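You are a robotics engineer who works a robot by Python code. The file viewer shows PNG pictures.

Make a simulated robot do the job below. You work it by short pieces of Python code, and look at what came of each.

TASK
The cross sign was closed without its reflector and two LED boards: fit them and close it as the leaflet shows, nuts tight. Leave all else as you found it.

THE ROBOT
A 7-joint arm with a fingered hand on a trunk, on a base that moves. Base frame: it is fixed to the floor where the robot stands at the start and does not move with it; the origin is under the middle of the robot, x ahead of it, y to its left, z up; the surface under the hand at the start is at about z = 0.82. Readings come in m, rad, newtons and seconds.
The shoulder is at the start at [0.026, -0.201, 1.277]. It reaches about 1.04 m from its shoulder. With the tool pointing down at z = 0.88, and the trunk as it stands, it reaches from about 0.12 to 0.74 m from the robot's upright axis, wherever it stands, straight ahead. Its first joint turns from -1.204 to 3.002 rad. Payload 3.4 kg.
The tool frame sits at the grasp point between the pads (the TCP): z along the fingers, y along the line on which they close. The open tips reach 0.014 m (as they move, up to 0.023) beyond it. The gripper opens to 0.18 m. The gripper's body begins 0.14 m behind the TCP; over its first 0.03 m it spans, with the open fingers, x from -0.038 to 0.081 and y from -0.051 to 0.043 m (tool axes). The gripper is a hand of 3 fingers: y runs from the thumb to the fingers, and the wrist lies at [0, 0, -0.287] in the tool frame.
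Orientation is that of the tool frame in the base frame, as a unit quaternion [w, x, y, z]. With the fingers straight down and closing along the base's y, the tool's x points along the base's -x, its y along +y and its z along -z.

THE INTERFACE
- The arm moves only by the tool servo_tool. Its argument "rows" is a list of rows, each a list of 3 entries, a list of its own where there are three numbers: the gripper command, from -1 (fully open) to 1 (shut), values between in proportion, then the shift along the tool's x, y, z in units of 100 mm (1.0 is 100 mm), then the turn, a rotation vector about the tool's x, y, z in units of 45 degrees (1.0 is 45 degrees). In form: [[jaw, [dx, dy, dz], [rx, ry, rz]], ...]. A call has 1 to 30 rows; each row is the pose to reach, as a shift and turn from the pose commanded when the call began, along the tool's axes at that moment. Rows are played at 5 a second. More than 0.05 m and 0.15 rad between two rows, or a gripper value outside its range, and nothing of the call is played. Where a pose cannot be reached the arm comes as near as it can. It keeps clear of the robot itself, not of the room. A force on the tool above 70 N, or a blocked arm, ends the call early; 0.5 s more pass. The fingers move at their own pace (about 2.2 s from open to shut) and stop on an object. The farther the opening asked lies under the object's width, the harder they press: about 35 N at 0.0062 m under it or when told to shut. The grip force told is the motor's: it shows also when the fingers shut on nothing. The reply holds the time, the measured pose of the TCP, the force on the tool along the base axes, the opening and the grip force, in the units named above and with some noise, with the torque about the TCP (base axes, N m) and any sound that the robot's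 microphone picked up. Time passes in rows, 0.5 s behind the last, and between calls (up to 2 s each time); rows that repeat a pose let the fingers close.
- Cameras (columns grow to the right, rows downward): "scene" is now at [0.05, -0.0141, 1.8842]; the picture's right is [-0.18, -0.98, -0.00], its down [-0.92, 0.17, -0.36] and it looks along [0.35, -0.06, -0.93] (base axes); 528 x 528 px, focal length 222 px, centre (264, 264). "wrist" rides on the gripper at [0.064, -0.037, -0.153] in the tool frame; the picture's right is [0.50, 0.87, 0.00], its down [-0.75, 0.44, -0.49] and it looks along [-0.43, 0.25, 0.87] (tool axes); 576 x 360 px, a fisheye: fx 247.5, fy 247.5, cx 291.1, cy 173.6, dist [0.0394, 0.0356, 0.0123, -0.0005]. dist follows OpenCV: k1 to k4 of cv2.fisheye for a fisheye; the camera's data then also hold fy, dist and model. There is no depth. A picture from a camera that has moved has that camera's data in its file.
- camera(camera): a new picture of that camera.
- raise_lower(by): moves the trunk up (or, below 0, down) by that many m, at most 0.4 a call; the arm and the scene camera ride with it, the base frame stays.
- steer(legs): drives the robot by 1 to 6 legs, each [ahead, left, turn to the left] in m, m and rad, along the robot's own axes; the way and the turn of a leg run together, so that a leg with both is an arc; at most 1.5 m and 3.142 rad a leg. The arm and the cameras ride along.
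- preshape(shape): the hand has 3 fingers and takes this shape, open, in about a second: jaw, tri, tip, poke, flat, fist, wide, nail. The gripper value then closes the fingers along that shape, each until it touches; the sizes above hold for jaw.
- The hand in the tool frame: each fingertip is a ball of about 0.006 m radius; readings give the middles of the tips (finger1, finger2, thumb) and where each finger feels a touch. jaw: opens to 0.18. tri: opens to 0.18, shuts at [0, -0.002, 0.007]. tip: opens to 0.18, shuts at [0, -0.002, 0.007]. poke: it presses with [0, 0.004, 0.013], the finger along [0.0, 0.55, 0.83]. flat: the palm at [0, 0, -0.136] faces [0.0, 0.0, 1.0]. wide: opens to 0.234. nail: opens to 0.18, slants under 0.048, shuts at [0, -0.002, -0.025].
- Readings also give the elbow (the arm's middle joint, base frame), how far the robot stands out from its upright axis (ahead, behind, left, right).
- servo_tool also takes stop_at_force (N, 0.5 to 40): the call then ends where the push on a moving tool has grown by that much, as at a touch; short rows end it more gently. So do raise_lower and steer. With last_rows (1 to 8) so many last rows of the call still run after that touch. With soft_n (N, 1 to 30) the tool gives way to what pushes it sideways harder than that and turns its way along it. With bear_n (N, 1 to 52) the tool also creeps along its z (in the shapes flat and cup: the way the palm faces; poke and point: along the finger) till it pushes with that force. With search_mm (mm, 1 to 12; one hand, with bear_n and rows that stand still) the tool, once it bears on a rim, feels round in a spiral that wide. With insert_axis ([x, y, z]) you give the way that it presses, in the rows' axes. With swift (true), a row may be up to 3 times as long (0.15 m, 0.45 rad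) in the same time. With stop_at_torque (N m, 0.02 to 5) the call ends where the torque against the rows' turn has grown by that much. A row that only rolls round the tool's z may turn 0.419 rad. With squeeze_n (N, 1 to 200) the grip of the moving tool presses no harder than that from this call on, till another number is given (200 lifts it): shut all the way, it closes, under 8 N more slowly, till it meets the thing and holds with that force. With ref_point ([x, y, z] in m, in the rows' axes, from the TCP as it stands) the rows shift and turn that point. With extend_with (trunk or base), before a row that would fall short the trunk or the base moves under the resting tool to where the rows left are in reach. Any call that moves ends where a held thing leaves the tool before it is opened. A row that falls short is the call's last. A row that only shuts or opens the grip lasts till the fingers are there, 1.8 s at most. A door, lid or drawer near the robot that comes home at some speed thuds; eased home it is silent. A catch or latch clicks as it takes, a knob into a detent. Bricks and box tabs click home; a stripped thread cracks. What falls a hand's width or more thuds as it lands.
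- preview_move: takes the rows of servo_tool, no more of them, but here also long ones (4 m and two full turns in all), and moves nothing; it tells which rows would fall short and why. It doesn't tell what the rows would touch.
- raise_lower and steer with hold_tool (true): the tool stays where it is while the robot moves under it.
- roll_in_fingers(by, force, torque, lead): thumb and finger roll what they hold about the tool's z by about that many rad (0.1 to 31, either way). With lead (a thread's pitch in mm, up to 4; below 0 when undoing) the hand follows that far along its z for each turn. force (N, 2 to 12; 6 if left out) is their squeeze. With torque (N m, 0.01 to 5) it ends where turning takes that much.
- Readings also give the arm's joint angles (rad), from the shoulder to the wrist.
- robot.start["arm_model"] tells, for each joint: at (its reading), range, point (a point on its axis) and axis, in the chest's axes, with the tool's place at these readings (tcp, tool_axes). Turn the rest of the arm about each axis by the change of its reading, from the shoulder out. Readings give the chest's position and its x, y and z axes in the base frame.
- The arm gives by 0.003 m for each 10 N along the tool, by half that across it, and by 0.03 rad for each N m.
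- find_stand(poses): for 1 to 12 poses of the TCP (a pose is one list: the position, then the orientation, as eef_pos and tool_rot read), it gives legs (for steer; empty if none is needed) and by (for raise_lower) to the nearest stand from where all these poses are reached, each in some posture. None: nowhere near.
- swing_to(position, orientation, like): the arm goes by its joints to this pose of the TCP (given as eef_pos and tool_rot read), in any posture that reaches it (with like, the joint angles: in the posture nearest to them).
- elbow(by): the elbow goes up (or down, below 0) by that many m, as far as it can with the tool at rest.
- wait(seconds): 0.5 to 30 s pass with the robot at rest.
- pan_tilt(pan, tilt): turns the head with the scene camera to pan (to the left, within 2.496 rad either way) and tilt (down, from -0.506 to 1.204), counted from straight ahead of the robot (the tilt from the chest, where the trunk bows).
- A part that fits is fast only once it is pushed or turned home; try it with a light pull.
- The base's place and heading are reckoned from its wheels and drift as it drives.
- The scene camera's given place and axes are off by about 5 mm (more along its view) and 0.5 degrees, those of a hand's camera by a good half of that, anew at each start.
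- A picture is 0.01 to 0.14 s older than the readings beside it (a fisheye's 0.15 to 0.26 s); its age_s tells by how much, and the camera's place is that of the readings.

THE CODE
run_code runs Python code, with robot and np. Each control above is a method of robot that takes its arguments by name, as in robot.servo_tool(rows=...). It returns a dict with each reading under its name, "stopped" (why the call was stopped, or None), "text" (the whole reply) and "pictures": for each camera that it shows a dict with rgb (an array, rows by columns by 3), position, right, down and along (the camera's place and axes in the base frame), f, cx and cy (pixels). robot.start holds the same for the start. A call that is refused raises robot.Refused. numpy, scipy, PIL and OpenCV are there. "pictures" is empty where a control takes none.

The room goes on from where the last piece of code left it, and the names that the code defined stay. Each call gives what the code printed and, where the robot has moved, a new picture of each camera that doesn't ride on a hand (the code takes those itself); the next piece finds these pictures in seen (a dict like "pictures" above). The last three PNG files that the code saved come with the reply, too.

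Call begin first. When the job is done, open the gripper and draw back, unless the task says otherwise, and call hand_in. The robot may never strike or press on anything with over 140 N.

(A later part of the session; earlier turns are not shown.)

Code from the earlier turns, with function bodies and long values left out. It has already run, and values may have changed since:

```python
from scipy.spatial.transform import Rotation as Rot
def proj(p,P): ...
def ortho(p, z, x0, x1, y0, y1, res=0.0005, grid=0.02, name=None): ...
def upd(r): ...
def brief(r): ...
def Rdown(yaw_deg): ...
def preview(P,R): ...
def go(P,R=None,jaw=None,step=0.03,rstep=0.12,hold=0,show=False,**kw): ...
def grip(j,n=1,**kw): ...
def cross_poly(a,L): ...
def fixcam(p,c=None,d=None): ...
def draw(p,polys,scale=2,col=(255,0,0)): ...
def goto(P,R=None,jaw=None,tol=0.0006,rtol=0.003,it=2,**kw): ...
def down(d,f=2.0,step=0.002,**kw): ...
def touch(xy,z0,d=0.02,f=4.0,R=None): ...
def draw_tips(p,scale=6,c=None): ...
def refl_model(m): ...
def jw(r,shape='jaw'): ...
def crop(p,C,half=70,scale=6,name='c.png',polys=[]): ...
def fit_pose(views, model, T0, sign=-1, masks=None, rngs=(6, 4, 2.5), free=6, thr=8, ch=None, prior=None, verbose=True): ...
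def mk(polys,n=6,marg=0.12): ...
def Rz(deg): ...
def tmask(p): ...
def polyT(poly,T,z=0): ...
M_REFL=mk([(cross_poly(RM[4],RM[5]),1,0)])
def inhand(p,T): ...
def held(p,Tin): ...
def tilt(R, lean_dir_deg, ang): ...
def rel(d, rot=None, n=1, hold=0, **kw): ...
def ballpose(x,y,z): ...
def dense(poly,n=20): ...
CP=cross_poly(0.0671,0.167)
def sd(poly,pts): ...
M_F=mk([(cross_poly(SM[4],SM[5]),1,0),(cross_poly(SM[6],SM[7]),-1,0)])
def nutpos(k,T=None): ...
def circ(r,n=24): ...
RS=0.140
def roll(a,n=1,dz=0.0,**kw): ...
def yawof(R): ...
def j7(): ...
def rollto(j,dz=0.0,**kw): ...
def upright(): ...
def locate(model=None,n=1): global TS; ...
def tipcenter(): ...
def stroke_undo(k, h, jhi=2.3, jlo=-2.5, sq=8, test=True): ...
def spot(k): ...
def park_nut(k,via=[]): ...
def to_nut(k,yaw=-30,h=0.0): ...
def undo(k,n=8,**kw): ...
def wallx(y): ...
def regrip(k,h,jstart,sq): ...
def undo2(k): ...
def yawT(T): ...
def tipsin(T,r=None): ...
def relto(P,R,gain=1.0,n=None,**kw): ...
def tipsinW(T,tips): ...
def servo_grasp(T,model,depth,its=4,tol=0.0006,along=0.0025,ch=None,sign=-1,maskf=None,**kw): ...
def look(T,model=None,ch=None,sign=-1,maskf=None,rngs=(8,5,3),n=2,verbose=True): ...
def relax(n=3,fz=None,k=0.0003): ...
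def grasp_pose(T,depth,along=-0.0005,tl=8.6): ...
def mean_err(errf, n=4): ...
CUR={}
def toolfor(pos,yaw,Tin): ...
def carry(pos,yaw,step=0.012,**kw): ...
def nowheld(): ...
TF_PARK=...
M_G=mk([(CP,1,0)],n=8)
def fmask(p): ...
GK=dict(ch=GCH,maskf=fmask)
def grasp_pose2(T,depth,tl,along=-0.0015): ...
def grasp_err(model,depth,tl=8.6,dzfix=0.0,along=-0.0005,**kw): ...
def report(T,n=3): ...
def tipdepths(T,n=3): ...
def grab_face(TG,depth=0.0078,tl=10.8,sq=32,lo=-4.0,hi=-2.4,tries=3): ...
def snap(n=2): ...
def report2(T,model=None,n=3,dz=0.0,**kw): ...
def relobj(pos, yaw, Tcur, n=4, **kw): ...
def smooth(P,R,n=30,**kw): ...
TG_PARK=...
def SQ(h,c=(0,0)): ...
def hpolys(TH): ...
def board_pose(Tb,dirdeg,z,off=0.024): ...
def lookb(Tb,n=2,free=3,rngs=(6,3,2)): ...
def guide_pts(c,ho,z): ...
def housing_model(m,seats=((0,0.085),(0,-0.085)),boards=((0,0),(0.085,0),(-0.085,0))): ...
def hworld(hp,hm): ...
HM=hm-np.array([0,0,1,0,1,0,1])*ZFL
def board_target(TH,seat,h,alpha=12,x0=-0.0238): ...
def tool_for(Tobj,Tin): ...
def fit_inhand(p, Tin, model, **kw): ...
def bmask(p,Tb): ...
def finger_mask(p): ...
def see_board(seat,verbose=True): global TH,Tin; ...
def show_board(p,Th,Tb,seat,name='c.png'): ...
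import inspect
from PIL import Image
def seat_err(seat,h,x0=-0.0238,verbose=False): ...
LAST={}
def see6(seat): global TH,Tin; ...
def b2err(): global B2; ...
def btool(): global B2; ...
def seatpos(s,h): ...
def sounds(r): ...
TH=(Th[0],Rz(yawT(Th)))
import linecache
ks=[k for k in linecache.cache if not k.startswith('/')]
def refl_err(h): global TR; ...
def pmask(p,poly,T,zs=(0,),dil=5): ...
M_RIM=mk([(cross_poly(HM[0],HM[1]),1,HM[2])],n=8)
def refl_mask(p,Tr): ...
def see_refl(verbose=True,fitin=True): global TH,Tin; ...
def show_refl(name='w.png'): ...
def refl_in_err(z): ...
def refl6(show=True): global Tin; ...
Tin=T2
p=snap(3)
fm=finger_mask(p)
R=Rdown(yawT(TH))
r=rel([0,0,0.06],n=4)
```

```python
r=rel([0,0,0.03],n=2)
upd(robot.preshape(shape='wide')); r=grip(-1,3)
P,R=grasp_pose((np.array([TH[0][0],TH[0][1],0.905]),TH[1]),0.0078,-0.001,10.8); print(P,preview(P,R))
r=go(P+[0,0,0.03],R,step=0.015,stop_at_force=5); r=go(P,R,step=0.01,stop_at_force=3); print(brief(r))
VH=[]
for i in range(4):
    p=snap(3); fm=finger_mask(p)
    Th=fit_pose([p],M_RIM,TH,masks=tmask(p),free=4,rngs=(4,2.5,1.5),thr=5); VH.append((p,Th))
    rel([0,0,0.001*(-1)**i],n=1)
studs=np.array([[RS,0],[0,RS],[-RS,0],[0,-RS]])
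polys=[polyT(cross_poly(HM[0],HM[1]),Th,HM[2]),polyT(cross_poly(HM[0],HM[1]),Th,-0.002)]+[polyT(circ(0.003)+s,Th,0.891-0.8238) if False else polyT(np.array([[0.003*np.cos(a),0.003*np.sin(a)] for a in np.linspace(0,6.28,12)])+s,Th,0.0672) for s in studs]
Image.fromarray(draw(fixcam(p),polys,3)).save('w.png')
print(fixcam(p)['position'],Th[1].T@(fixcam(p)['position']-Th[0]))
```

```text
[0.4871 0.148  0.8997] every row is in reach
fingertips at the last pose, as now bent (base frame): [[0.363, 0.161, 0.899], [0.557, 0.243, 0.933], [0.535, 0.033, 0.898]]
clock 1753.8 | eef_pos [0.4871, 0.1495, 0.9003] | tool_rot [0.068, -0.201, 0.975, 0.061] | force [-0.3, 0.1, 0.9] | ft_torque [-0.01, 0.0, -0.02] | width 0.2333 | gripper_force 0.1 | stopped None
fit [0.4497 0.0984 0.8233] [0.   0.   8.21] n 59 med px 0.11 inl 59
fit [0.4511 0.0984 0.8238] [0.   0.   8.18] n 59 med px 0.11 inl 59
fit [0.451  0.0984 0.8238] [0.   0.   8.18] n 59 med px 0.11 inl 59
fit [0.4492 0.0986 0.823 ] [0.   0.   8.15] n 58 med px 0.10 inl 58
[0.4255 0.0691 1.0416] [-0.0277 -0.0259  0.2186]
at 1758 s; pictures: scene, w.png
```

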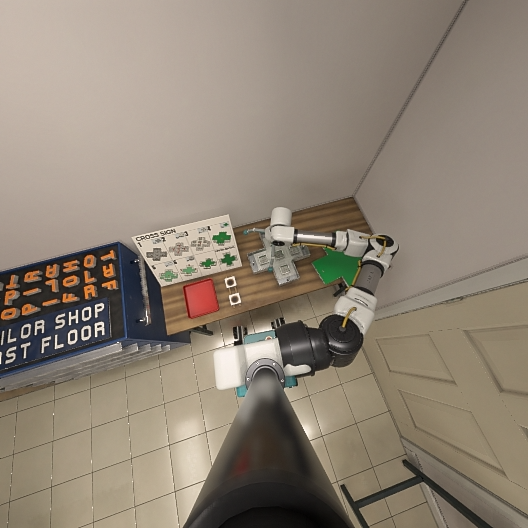

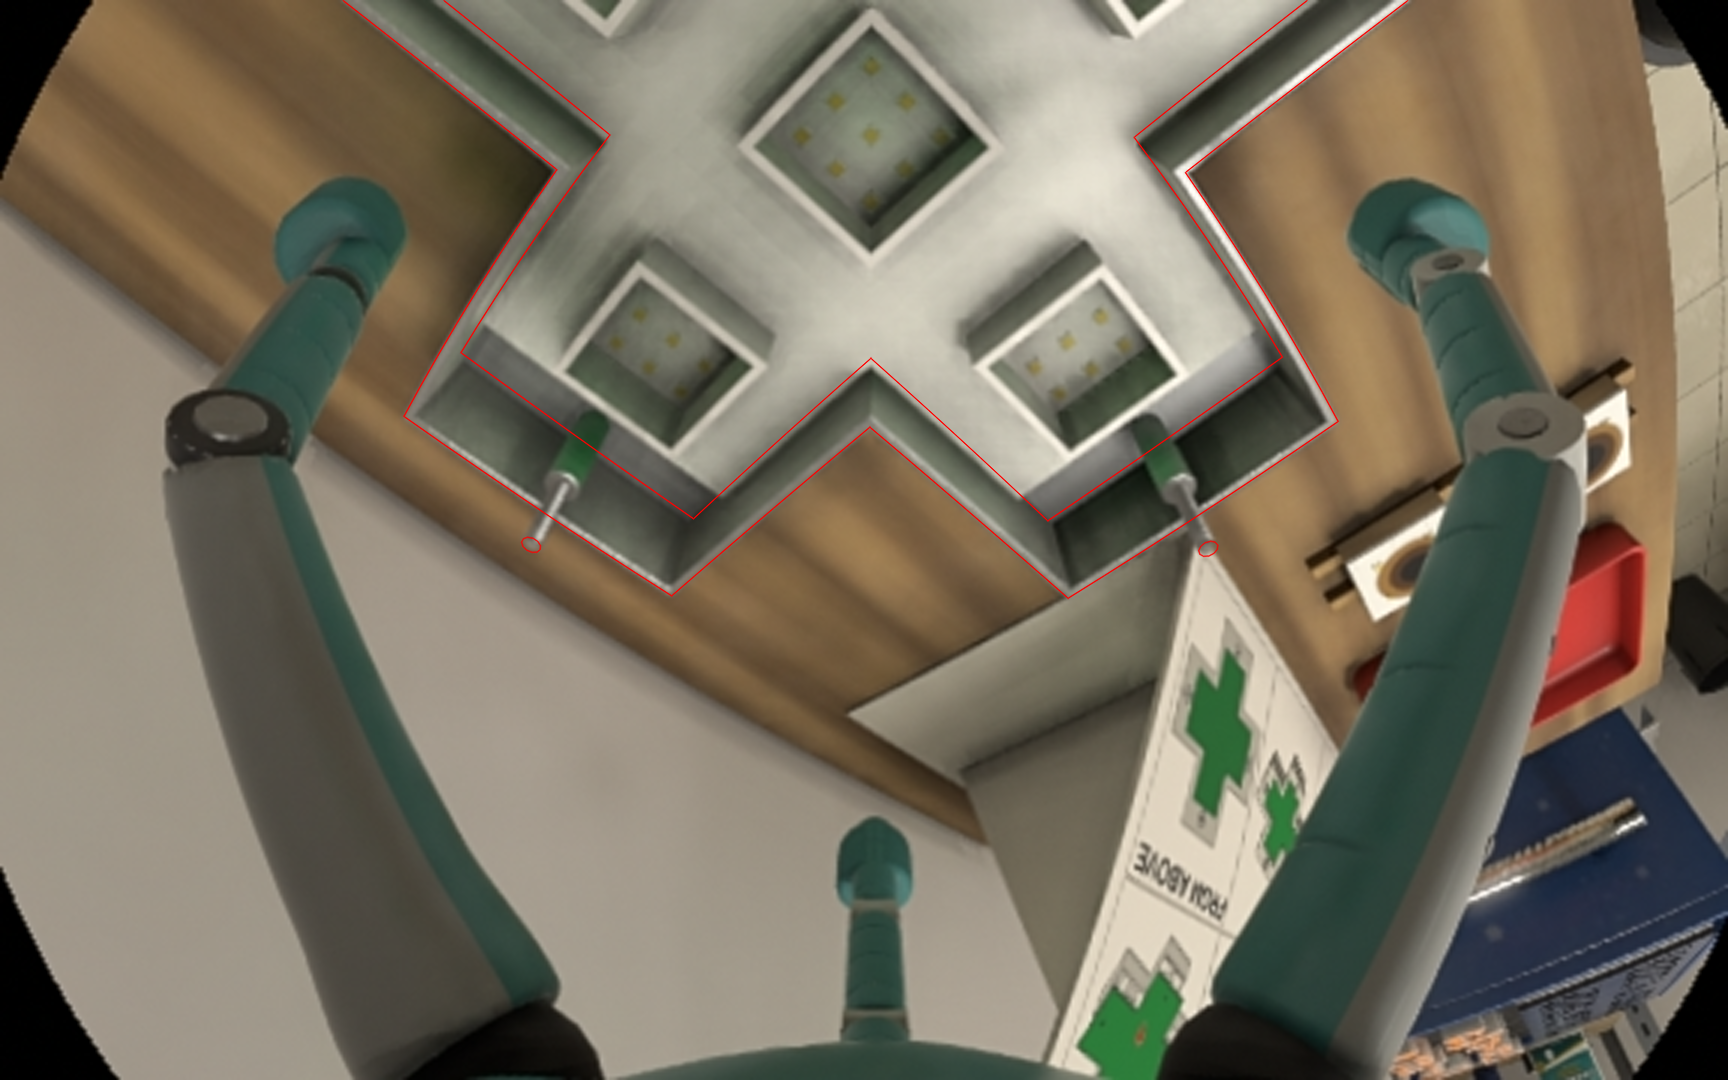

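```python
for i in range(8):
    p=snap(2)
    Th=fit_pose([p],M_RIM,TH,masks=tmask(p),free=4,rngs=(4,2.5,1.5),thr=5,verbose=False); VH.append((p,Th))
    rel([0,0,0.001*(-1)**i],n=1)
A=np.array([np.r_[t[0],yawT(t)] for _,t in VH]); print(A.mean(0),A.std(0))
THM=(A.mean(0)[:3],Rz(A.mean(0)[3])); TH=THM
r=rel([0,0,0.05],n=4)
TG=(TG_PARK[0].copy(),Rz(yawT(TG_PARK)))
P,R=grasp_pose(TG,-0.05,-0.001,10.8); print(P,preview(P,R))
r=go([P[0],P[1],0.95],R,step=0.02,stop_at_force=6); print(brief(r),r['elbow'])
r=go(P,R,step=0.012,stop_at_force=4); print(brief(r),r['elbow'])
TG,p=look(TG,M_G,**GK)
Image.fromarray(draw(fixcam(p),[polyT(CP,TG)],3)).save('w.png')
```

```text
[0.4504 0.0983 0.8238 8.1952] [0.0007 0.0007 0.0005 0.0195]
[ 0.3913 -0.1893  0.8893] every row is in reach
fingertips at the last pose, as now bent (base frame): [[0.268, -0.191, 0.886], [0.45, -0.084, 0.922], [0.455, -0.296, 0.886]]
clock 1781.3 | eef_pos [0.3896, -0.1857, 0.9501] | tool_rot [0.069, -0.261, 0.961, 0.066] | force [0.7, 0.6, 0.3] | ft_torque [0.01, 0.0, 0.01] | width 0.2333 | gripper_force 0.1 | stopped None [0.009, -0.3156, 1.3048]
clock 1784.3 | eef_pos [0.3914, -0.1912, 0.8882] | tool_rot [0.068, -0.265, 0.959, 0.067] | force [0.2, 0.3, 0.9] | ft_torque [-0.01, 0.02, 0.02] | width 0.2333 | gripper_force 0.0 | stopped None [0.0241, -0.316, 1.2928]
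fit [ 0.361  -0.2435  0.8366] [-0.09  0.08 15.76] n 60 med px 0.04 inl 60
at 1785 s; pictures: scene, w.png
```

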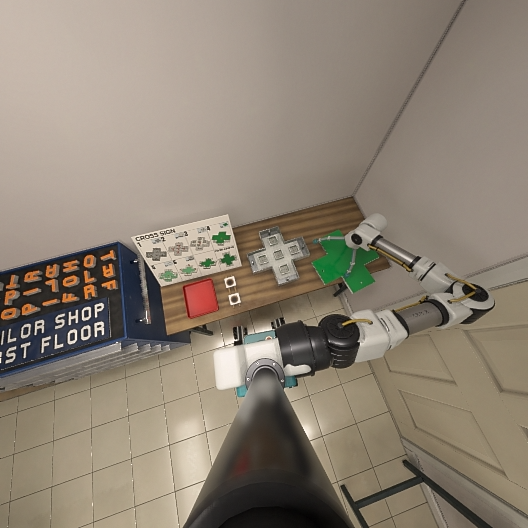

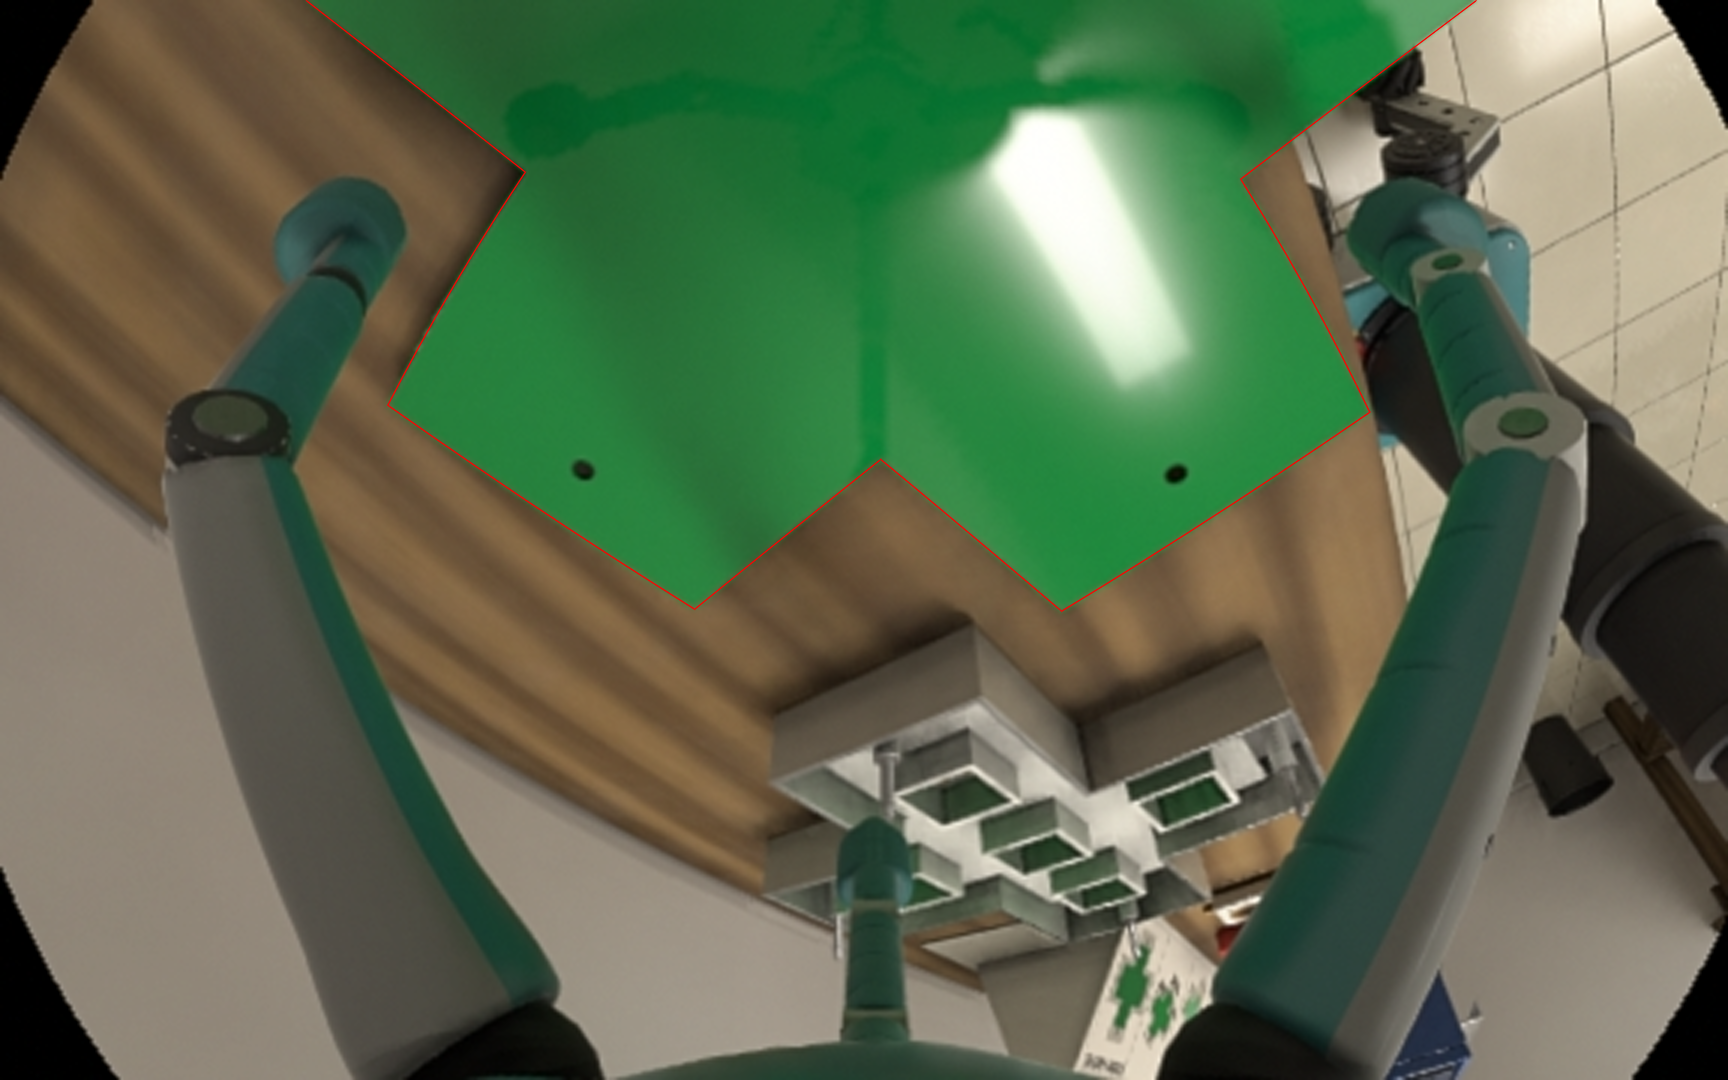

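```python
TG=(TG[0],Rz(yawT(TG)))
P,R=grasp_pose(TG,-0.010,-0.001,10.8); r=go(P,R,jaw=-1,step=0.01,stop_at_force=3); print(brief(r))
CUR['T']=TG
d,w=mean_err(grasp_err(M_G,0.0072,10.8,0.001,-0.001,**GK),5)
rel([d[0],d[1],0],w,n=2); r=rel([0,0,d[2]],n=12,stop_at_force=3); print(brief(r),r.get('touch'))
T,p,Ti,tp=report2(CUR['T'],M_G,n=2,**GK)
if not r['stopped']:
    r=grip(1.0,30,squeeze_n=32); r=grip(1.0,8); print(brief(r),sounds(r))
    T,p,Tin,tp=report2(T,M_G,**GK)
Image.fromarray(draw(fixcam(p),[polyT(CP,T)],3)).save('w.png')
```

```text
clock 1786.9 | eef_pos [0.3941, -0.1899, 0.8495] | tool_rot [0.067, -0.265, 0.959, 0.068] | force [-0.2, -0.5, -0.2] | ft_torque [-0.01, 0.01, 0.05] | width 0.2333 | gripper_force 0.0 | stopped None
  mean err [ -1.4   0.2 -15.1] [-0.05  0.03 -0.15] sd [1.3 0.8 0.9]
clock 1794.8 | eef_pos [0.3918, -0.1897, 0.8361] | tool_rot [0.066, -0.265, 0.96, 0.067] | force [0.0, 0.5, -0.4] | ft_torque [0.01, 0.01, 0.0] | width 0.2333 | gripper_force 0.2 | stopped None None
 T [ 0.3606 -0.243   0.8363] [-0.03  0.07 15.69] in hand [ 52.7 -30.3 -13.9] [ 172.22   -7.66 -164.28]
   tips [[-75.4, 75.6, -4.2], [127.9, 128.9, 31.3], [76.4, -76.3, -4.9]] touch z [None, None, None] f [-0.1 -0.2  0.4] [-0.01 -0.    0.  ] grip 0.0
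clock 1804.5 | eef_pos [0.3918, -0.1906, 0.8354] | tool_rot [0.064, -0.266, 0.96, 0.064] | force [-0.3, -2.6, 3.0] | ft_torque [-0.3, -0.19, 0.0] | width 0.1823 | gripper_force 32.2 | stopped None []
 T [ 0.361  -0.2405  0.8365] [ 0.12  0.11 15.85] in hand [ 51.4 -27.9 -12.4] [ 172.72   -7.56 -164.5 ]
   tips [[-68.5, 73.4, -5.8], [71.9, 69.8, -1.7], [73.1, -71.7, -6.2]] touch z [np.float64(-1.5), np.float64(-1.9), np.float64(-0.4)] f [-0.4 -2.2  2.2] [-0.27 -0.2  -0.02] grip 31.7
at 1807 s; pictures: scene, w.png
```

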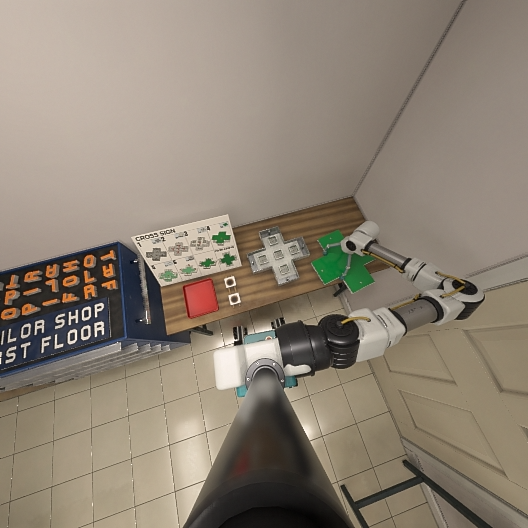

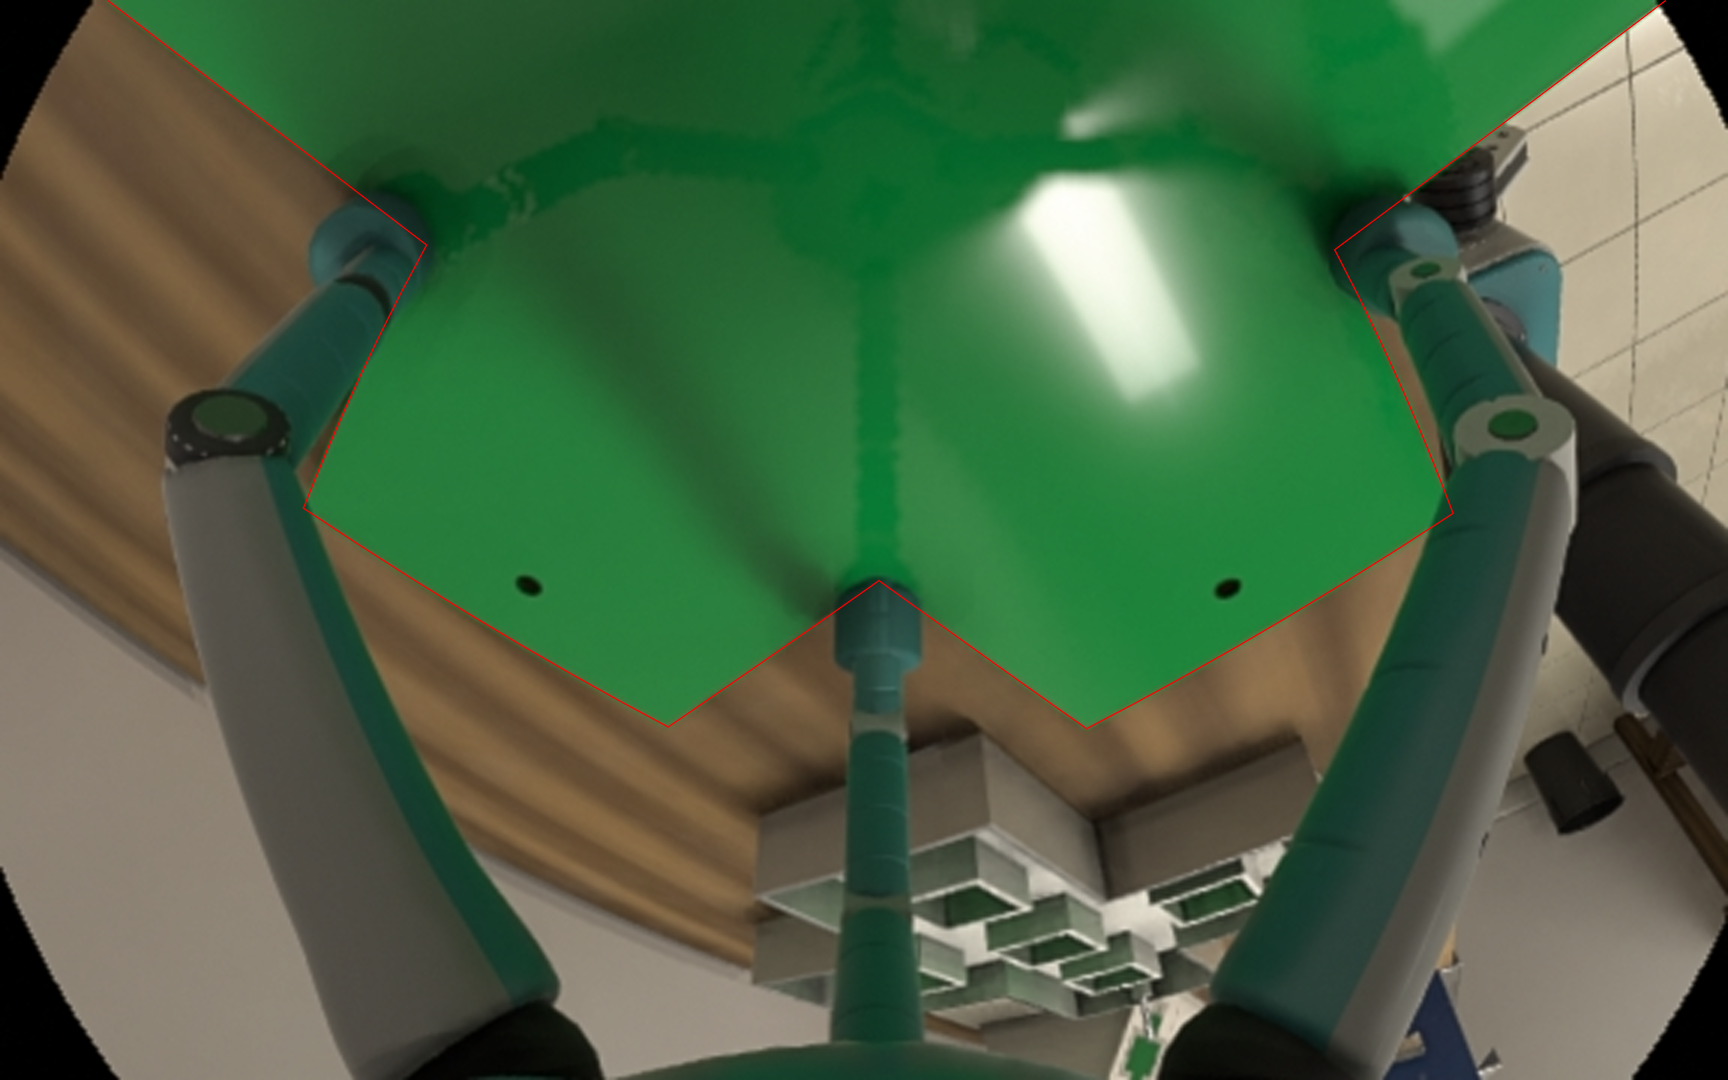

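```python
r=rel([0,-0.0005,0.003],n=3,stop_at_force=8); print(brief(r))
T,p,Tin,tp=report2(nowheld(),M_G,n=2,**GK)
if tp[1,2]<-0.3 and max(tp[0,2],tp[2,2])<-3:
    r=rel([0,0,0.006],n=4,stop_at_force=8); print(brief(r))
    T,p,Tin,tp=report2(nowheld(),M_G,n=2,**GK)
Image.fromarray(draw(fixcam(p),[polyT(CP,T)],2)).save('w.png')
```

```text
clock 1807.8 | eef_pos [0.3917, -0.1906, 0.8371] | tool_rot [0.064, -0.265, 0.96, 0.068] | force [0.6, -0.2, -1.8] | ft_torque [-0.03, -0.1, 0.0] | width 0.1825 | gripper_force 32.0 | stopped None
 T [ 0.3616 -0.2409  0.8376] [ 0.56  0.56 15.74] in hand [ 51.  -27.5 -11.8] [ 172.74   -7.86 -164.32]
   tips [[-69.4, 71.9, -5.7], [69.8, 70.1, -1.4], [73.0, -69.9, -4.9]] touch z [np.float64(-1.4), np.float64(-1.6), np.float64(-0.1)] f [ 0.7 -1.2 -1.5] [-0.02 -0.12  0.06] grip 31.6
clock 1810.8 | eef_pos [0.39, -0.1896, 0.843] | tool_rot [0.064, -0.264, 0.96, 0.071] | force [-0.1, -0.9, -1.9] | ft_torque [0.11, -0.06, 0.0] | width 0.1821 | gripper_force 31.4 | stopped None
 T [ 0.3591 -0.2395  0.8448] [ 0.87  0.6  15.9 ] in hand [ 51.3 -27.2 -11.7] [ 172.93   -7.94 -164.44]
   tips [[-69.4, 71.5, -5.6], [70.2, 69.7, -1.3], [73.1, -70.3, -4.4]] touch z [np.float64(-0.9), np.float64(-2.0), np.float64(-0.2)] f [ 0.   0.2 -2.7] [ 0.13 -0.1  -0.02] grip 31.2
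at 1812 s; pictures: scene, w.png
```

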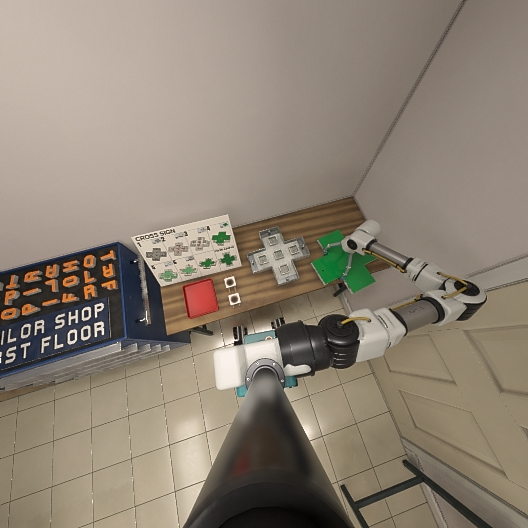

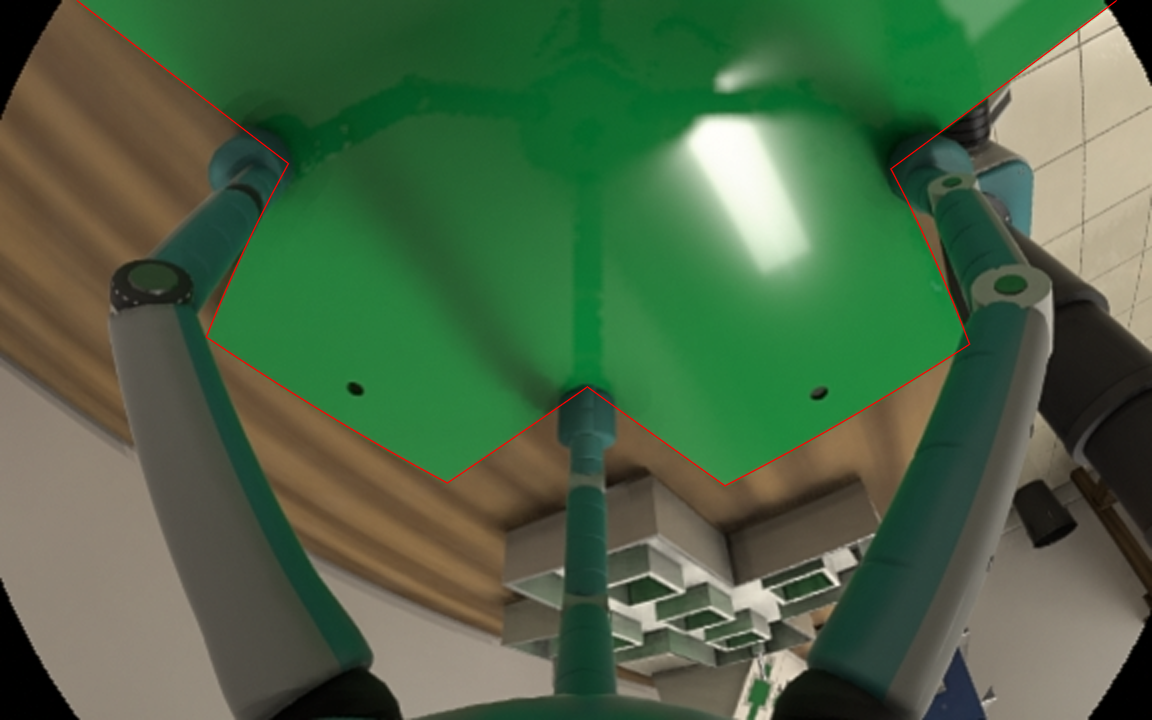

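```python
r=smooth(*toolfor([T[0][0]+0.002,T[0][1]+0.004,0.875],yawT(T),Tin),n=9); print(brief(r))
T,p,Tin,tp=report2(nowheld(),M_G,n=1,**GK)
ok=lambda tp: -3.8<tp[1,2]<-0.3 and max(tp[0,2],tp[2,2])<-2.5
if ok(tp):
    r=smooth(*toolfor([T[0][0]+0.004,T[0][1]+0.008,0.910],yawT(T),Tin),n=9); print(brief(r))
    T,p,Tin,tp=report2(nowheld(),M_G,n=1,**GK)
print(ok(tp))
```

```text
clock 1814.8 | eef_pos [0.3937, -0.1831, 0.874] | tool_rot [0.069, -0.265, 0.96, 0.061] | force [0.1, -0.1, -3.0] | ft_torque [0.12, -0.12, 0.01] | width 0.1821 | gripper_force 32.1 | stopped None
 T [ 0.3629 -0.2328  0.8755] [-0.08 -0.1  15.69] in hand [ 51.2 -27.  -11.6] [ 173.01   -7.91 -164.35]
   tips [[-69.2, 73.1, -5.7], [70.0, 69.6, -1.4], [73.2, -70.4, -4.3]] touch z [np.float64(-1.5), np.float64(-1.8), np.float64(0.4)] f [-0.1  0.1 -2.9] [ 0.15 -0.06 -0.02] grip 31.9
clock 1818.3 | eef_pos [0.3971, -0.1757, 0.9088] | tool_rot [0.069, -0.265, 0.96, 0.061] | force [0.2, 0.2, -1.7] | ft_torque [0.12, -0.03, -0.02] | width 0.1821 | gripper_force 31.8 | stopped None
 T [ 0.3665 -0.2267  0.9106] [-0.16 -0.15 15.69] in hand [ 51.3 -26.9 -11.5] [ 173.02   -7.88 -164.35]
   tips [[-69.1, 73.1, -5.6], [70.1, 69.5, -1.3], [73.3, -70.5, -4.2]] touch z [np.float64(-1.5), np.float64(-2.1), np.float64(-0.0)] f [-0.2  0.2 -2.9] [ 0.13 -0.08  0.  ] grip 32.0
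True
at 1819 s; pictures: scene
```

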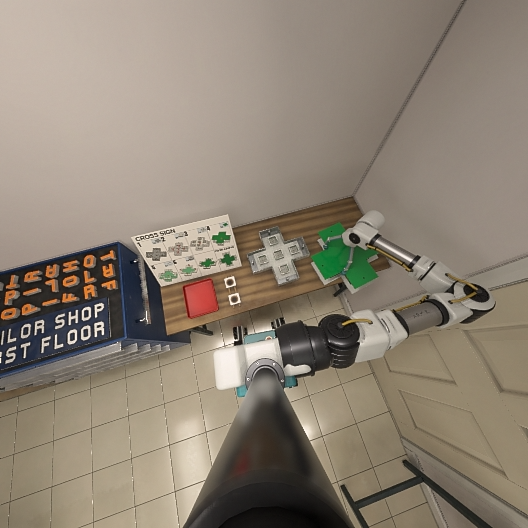

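```python
r=smooth(*toolfor([THM[0][0],THM[0][1],0.910],yawT(THM),Tin),n=30); print(brief(r))
T,p,Tin,tp=report2(nowheld(),M_G,n=1,**GK)
def plate_err(model,z,**kw):
    def f():
        global Tin
        T,p=look(nowheld(),model,verbose=False,n=1,rngs=(5,3),**kw); Tin=inhand(p,T); LAST['T']=(T,p)
        Rd=THM[1]@T[1].T; P=np.array([THM[0][0],THM[0][1],z])+Rd@(p['tcp']-T[0])
        return P-p['tcp'],Rot.from_matrix(Rd).as_rotvec()
    return f
d,w=mean_err(plate_err(M_G,0.899,**GK),4)
r=rel(d,w,n=6,stop_at_force=2.5); print(brief(r))
d,w=mean_err(plate_err(M_G,0.899,**GK),7)
T,p,Tin,tp=report2(nowheld(),M_G,n=1,**GK)
sp=[polyT(np.array([[0.003*np.cos(a),0.003*np.sin(a)] for a in np.linspace(0,6.28,12)])+s,THM,0.0672) for s in studs]
Image.fromarray(draw(fixcam(p),[polyT(CP,T)]+sp,3)).save('w.png')
```

```text
clock 1826.0 | eef_pos [0.4879, 0.1442, 0.9092] | tool_rot [0.072, -0.201, 0.976, 0.054] | force [-0.3, 0.7, -3.0] | ft_torque [0.14, -0.11, 0.01] | width 0.1821 | gripper_force 31.2 | stopped None
 T [0.4519 0.0993 0.9109] [-0.04  0.32  8.1 ] in hand [ 51.  -26.1 -11. ] [ 173.15   -8.07 -164.33]
   tips [[-69.4, 71.5, -5.1], [69.7, 69.7, -1.8], [73.2, -70.8, -3.5]] touch z [np.float64(-0.5), np.float64(-1.0), np.float64(0.3)] f [-0.1  0.3 -2.7] [ 0.06 -0.07  0.02] grip 32.0
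  mean err [ -1.   -1.6 -12. ] [-0.   -0.29  0.19] sd [0.4 0.4 0.7]
clock 1833.4 | eef_pos [0.4857, 0.1425, 0.8992] | tool_rot [0.072, -0.201, 0.976, 0.054] | force [-0.3, 0.2, -3.3] | ft_torque [0.13, -0.09, 0.0] | width 0.1821 | gripper_force 31.6 | stopped None
  mean err [0.2 0.4 0.3] [ 0.02 -0.24  0.16] sd [0.4 0.6 0.4]
 T [0.4505 0.0981 0.8982] [-0.01  0.24  8.1 ] in hand [ 50.9 -26.2 -10.9] [ 173.17   -8.02 -164.3 ]
   tips [[-69.1, 71.9, -5.0], [70.0, 70.3, -1.7], [73.1, -70.7, -3.5]] touch z [np.float64(-1.1), np.float64(-0.9), np.float64(-0.4)] f [ 0.3 -0.7 -2.3] [ 0.1  -0.11 -0.02] grip 32.3
at 1843 s; pictures: scene, w.png
```

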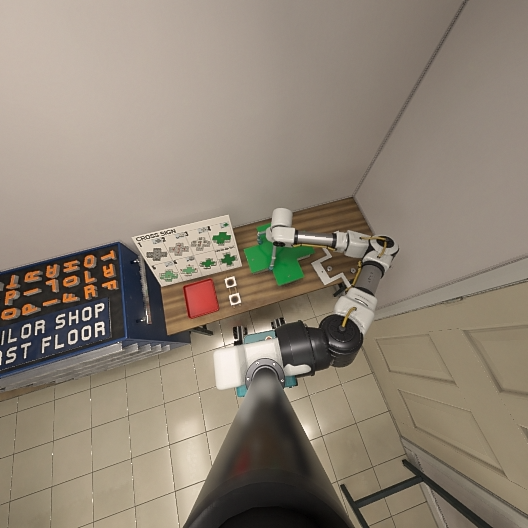

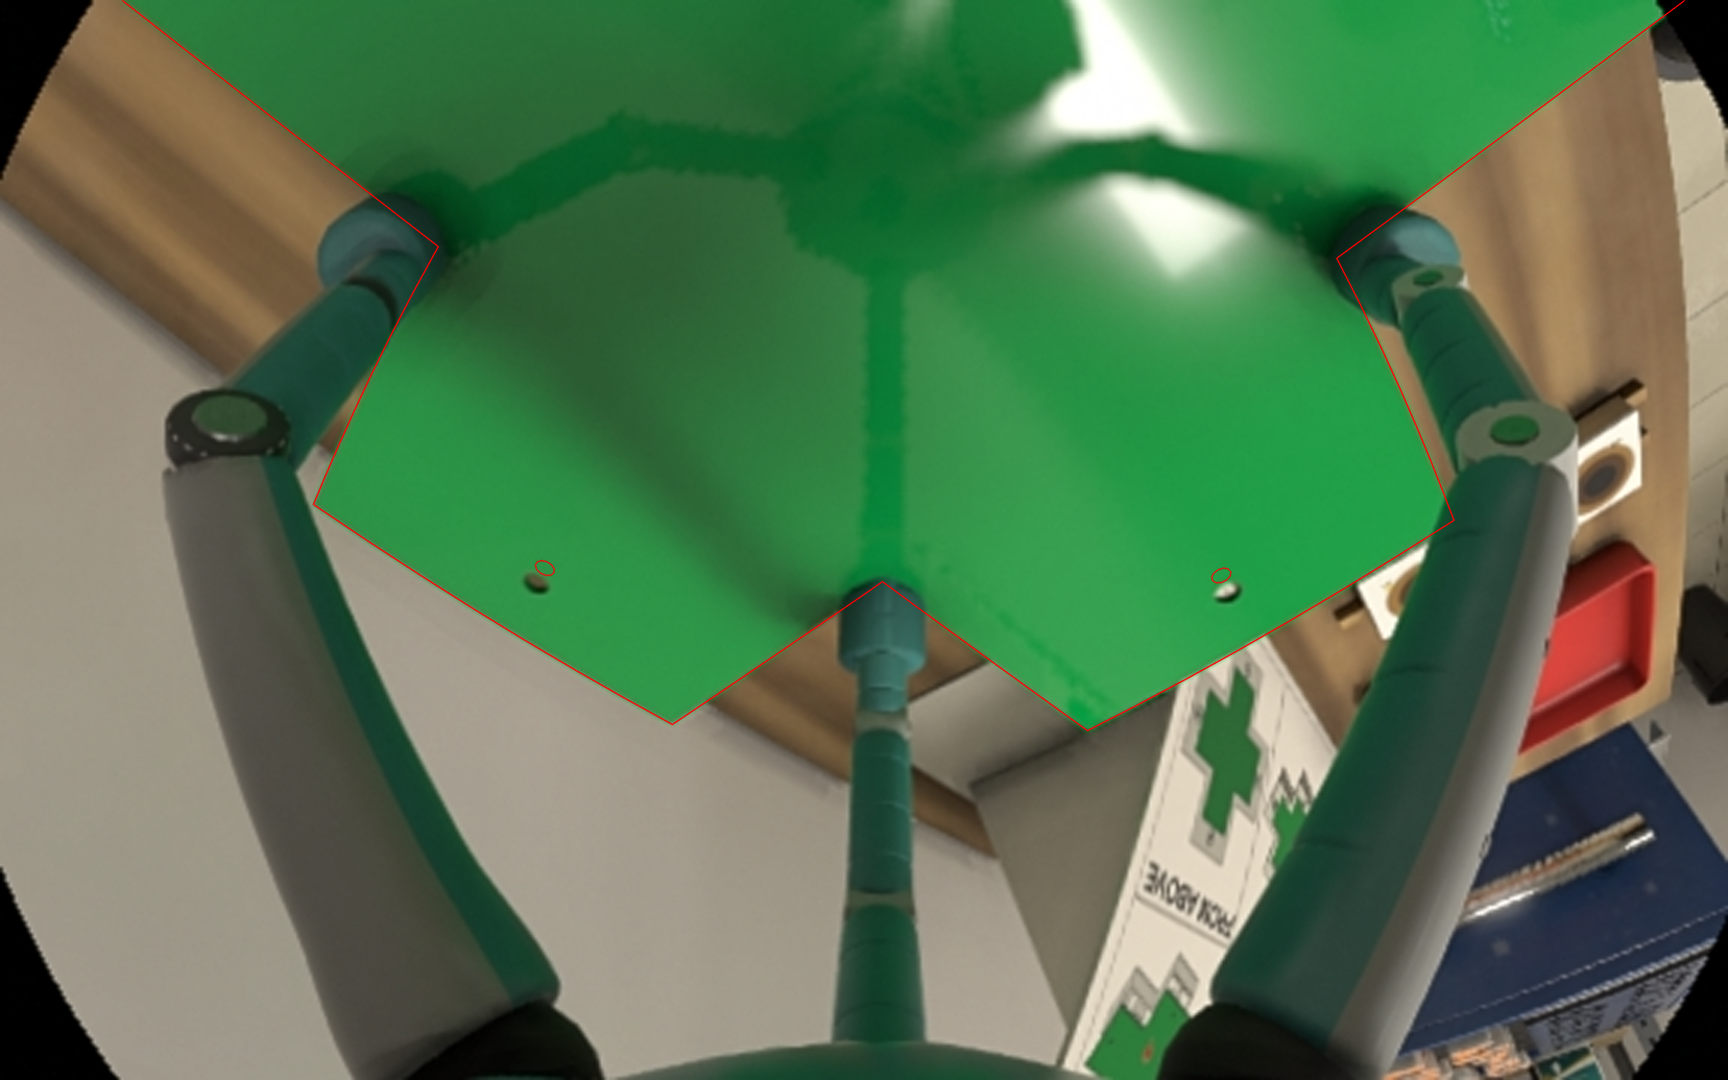

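```python
r=rel([d[0],d[1],-0.002],w,n=2,stop_at_force=2); 
r=down(0.012,f=2.0,step=0.0008); print(brief(r),sounds(r))
T,p,Tin,tp=report2(nowheld(),M_G,n=2,**GK)
def holes(p,T,name='c.png'):
    q=fixcam(p); ims=[]
    for s in studs[:2]:
        u,v=proj(q,T[0]+T[1]@np.r_[s,0]).round().astype(int)
        ims.append(np.array(Image.fromarray(p['rgb'][v-16:v+16,u-16:u+16]).resize((512,512),Image.BICUBIC)))
    Image.fromarray(np.hstack(ims)).save(name)
p=snap(4); holes(p,T)
```

```text
clock 1848.0 | eef_pos [0.4868, 0.1425, 0.8847] | tool_rot [0.075, -0.204, 0.975, 0.056] | force [-0.4, 0.1, -1.8] | ft_torque [0.09, -0.07, -0.08] | width 0.1821 | gripper_force 31.9 | stopped None []
 T [0.4514 0.0987 0.886 ] [ 0.24 -0.28  8.33] in hand [ 50.8 -26.2 -10.8] [ 173.22   -8.01 -164.21]
   tips [[-70.5, 73.2, -4.4], [71.3, 70.7, -1.2], [73.2, -70.7, -3.3]] touch z [np.float64(-1.2), np.float64(-0.7), np.float64(0.5)] f [-0.4  0.9 -2.8] [ 0.11 -0.05 -0.06] grip 31.9
at 1850 s; pictures: scene, c.png
```

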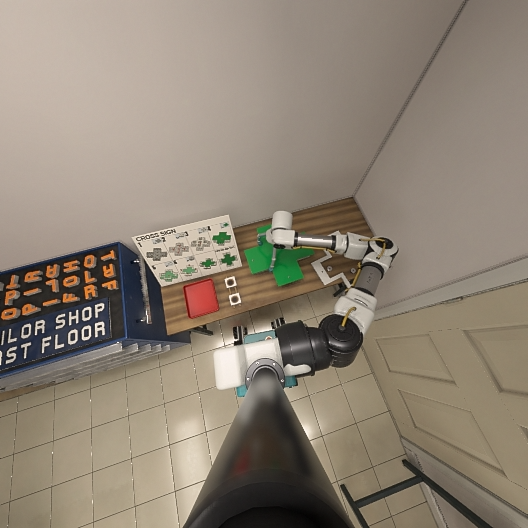

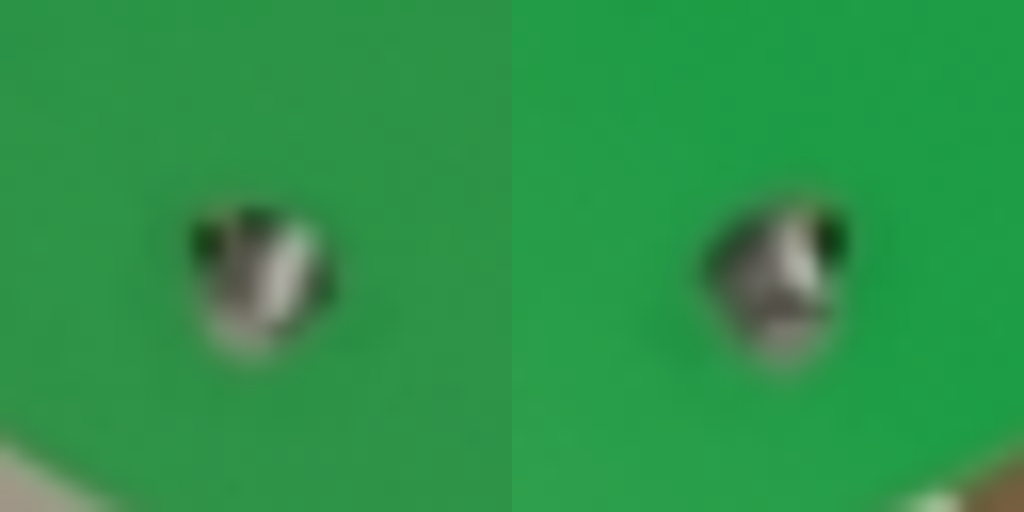

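```python
r=down(0.026,f=3.5,step=0.0012); print(brief(r),sounds(r))
T,p,Tin,tp=report2(nowheld(),M_G,n=2,**GK)
if T[0][2]<0.868:
    r=grip(-1,10); print(brief(r),sounds(r))
    r=rel([0,0,0.045],n=9,stop_at_force=3); print(brief(r),sounds(r))
    TG,p=look(T,M_G,**GK)
Image.fromarray(draw(fixcam(p),[polyT(CP,T)],2)).save('w.png')
```

```text
clock 1854.5 | eef_pos [0.4871, 0.1439, 0.8653] | tool_rot [0.074, -0.204, 0.975, 0.055] | force [-1.0, 0.7, -0.8] | ft_torque [0.07, 0.1, -0.05] | width 0.1821 | gripper_force 32.2 | stopped stopped in row 20: the force on the tool changed by as much as was asked; the commanded pose now lies on the row's line, as far along as the tool got []
 T [0.451  0.0984 0.8647] [-0.08 -0.04  8.3 ] in hand [ 50.8 -26.3 -10.8] [ 173.1    -8.07 -164.2 ]
   tips [[-69.8, 73.3, -5.4], [71.2, 70.8, -1.0], [73.1, -70.6, -3.4]] touch z [np.float64(-0.9), np.float64(-1.6), np.float64(-0.1)] f [ 0.4  0.6 -1.5] [ 0.02  0.05 -0.06] grip 31.9
clock 1860.0 | eef_pos [0.4864, 0.1435, 0.8648] | tool_rot [0.074, -0.201, 0.975, 0.055] | force [0.4, 2.3, 0.9] | ft_torque [-0.03, 0.03, -0.29] | width 0.2336 | gripper_force 0.0 | stopped None []
clock 1862.4 | eef_pos [0.4854, 0.1428, 0.9099] | tool_rot [0.075, -0.205, 0.974, 0.054] | force [0.3, 0.4, -0.1] | ft_torque [0.0, 0.0, -0.01] | width 0.2325 | gripper_force 0.2 | stopped None []
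fit [0.4505 0.0976 0.8647] [ 0.03 -0.01  8.17] n 61 med px 0.07 inl 61
at 1863 s; pictures: scene, w.png
```

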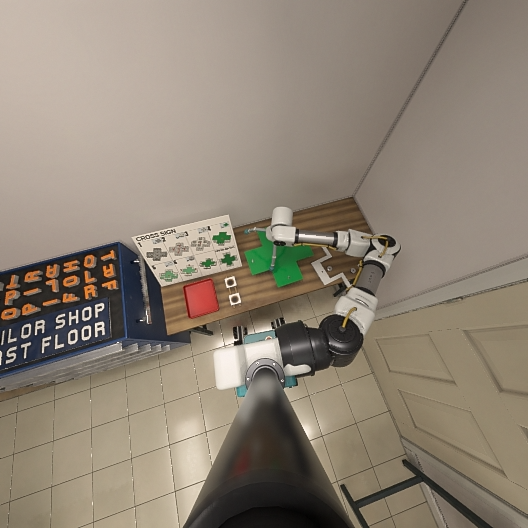

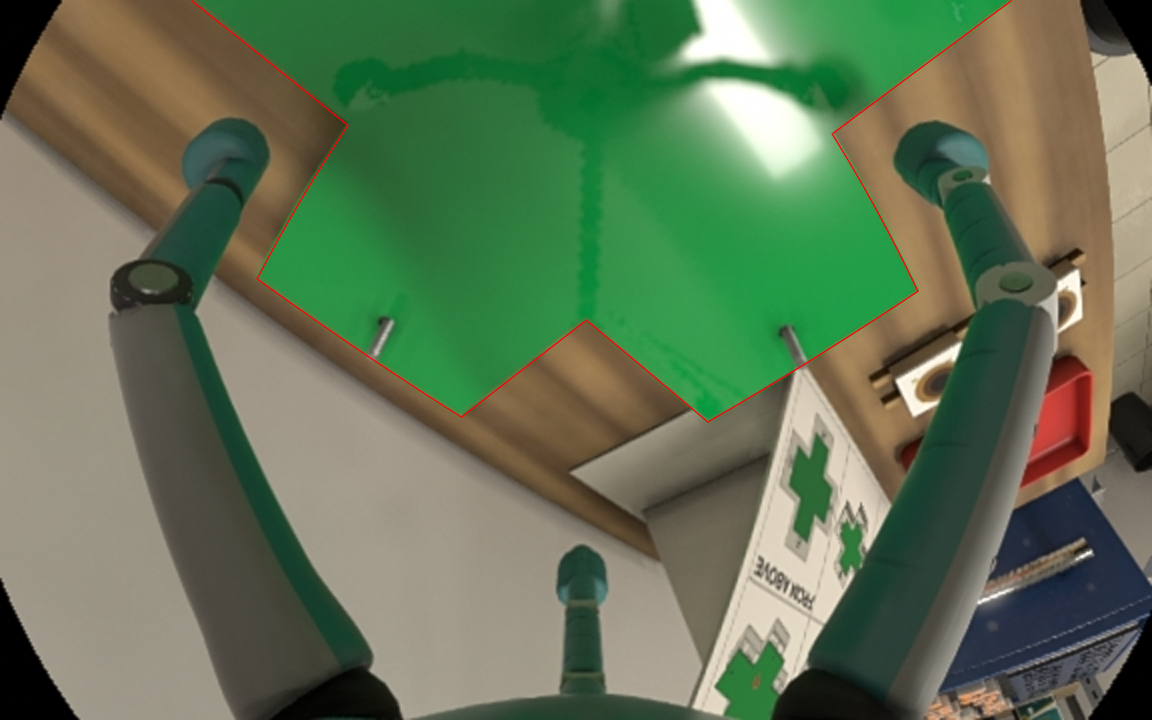

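```python
r=rel([0,0,0.04],n=3)
TF=(TF_PARK[0].copy(),Rz(yawT(TF_PARK)))
P,R=grasp_pose(TF,-0.06,-0.001,8.6)
r=go([P[0],P[1],0.95],R,step=0.02,stop_at_force=6); print(brief(r),r['elbow'])
r=go(P,R,step=0.012,stop_at_force=4); print(brief(r),r['elbow'])
TF,p=look(TF,M_F)
Image.fromarray(draw(fixcam(p),[polyT(CP,TF)],3)).save('w.png')
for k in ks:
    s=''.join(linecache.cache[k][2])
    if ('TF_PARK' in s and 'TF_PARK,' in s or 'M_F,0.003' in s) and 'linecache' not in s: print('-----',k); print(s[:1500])
```

```text
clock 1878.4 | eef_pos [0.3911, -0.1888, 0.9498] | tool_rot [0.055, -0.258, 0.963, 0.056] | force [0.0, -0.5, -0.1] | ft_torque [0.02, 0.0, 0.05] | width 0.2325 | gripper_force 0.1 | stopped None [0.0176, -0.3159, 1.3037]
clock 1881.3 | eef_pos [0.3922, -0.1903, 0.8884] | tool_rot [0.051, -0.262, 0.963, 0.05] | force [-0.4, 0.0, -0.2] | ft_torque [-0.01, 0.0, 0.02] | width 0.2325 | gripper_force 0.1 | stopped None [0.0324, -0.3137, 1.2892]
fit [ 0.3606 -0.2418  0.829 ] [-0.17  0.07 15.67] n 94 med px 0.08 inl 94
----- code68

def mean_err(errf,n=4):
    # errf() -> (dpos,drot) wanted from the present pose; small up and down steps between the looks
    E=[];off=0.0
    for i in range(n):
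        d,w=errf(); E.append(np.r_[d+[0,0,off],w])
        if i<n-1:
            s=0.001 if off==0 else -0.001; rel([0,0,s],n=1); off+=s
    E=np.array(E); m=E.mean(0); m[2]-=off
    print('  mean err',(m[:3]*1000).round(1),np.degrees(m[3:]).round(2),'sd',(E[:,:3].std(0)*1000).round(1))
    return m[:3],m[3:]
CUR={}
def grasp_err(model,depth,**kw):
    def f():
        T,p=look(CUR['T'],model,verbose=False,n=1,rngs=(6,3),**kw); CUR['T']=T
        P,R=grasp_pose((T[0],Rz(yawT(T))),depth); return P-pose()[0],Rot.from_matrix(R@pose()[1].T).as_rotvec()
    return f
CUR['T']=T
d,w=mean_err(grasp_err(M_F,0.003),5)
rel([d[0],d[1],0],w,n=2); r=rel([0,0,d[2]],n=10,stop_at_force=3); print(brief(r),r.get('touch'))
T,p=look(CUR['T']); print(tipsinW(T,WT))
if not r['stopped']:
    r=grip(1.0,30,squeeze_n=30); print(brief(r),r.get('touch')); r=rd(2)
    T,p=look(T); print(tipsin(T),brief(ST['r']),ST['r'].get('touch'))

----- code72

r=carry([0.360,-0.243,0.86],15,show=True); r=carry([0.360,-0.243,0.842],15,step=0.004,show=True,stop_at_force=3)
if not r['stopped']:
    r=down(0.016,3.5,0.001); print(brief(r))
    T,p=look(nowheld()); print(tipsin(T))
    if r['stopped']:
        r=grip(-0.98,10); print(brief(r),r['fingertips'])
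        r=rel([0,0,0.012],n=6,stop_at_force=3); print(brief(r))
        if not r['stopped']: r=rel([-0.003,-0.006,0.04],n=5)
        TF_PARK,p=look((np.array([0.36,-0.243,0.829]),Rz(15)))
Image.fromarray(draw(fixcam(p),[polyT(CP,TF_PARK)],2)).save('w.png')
at 1882 s; pictures: scene, w.png
```

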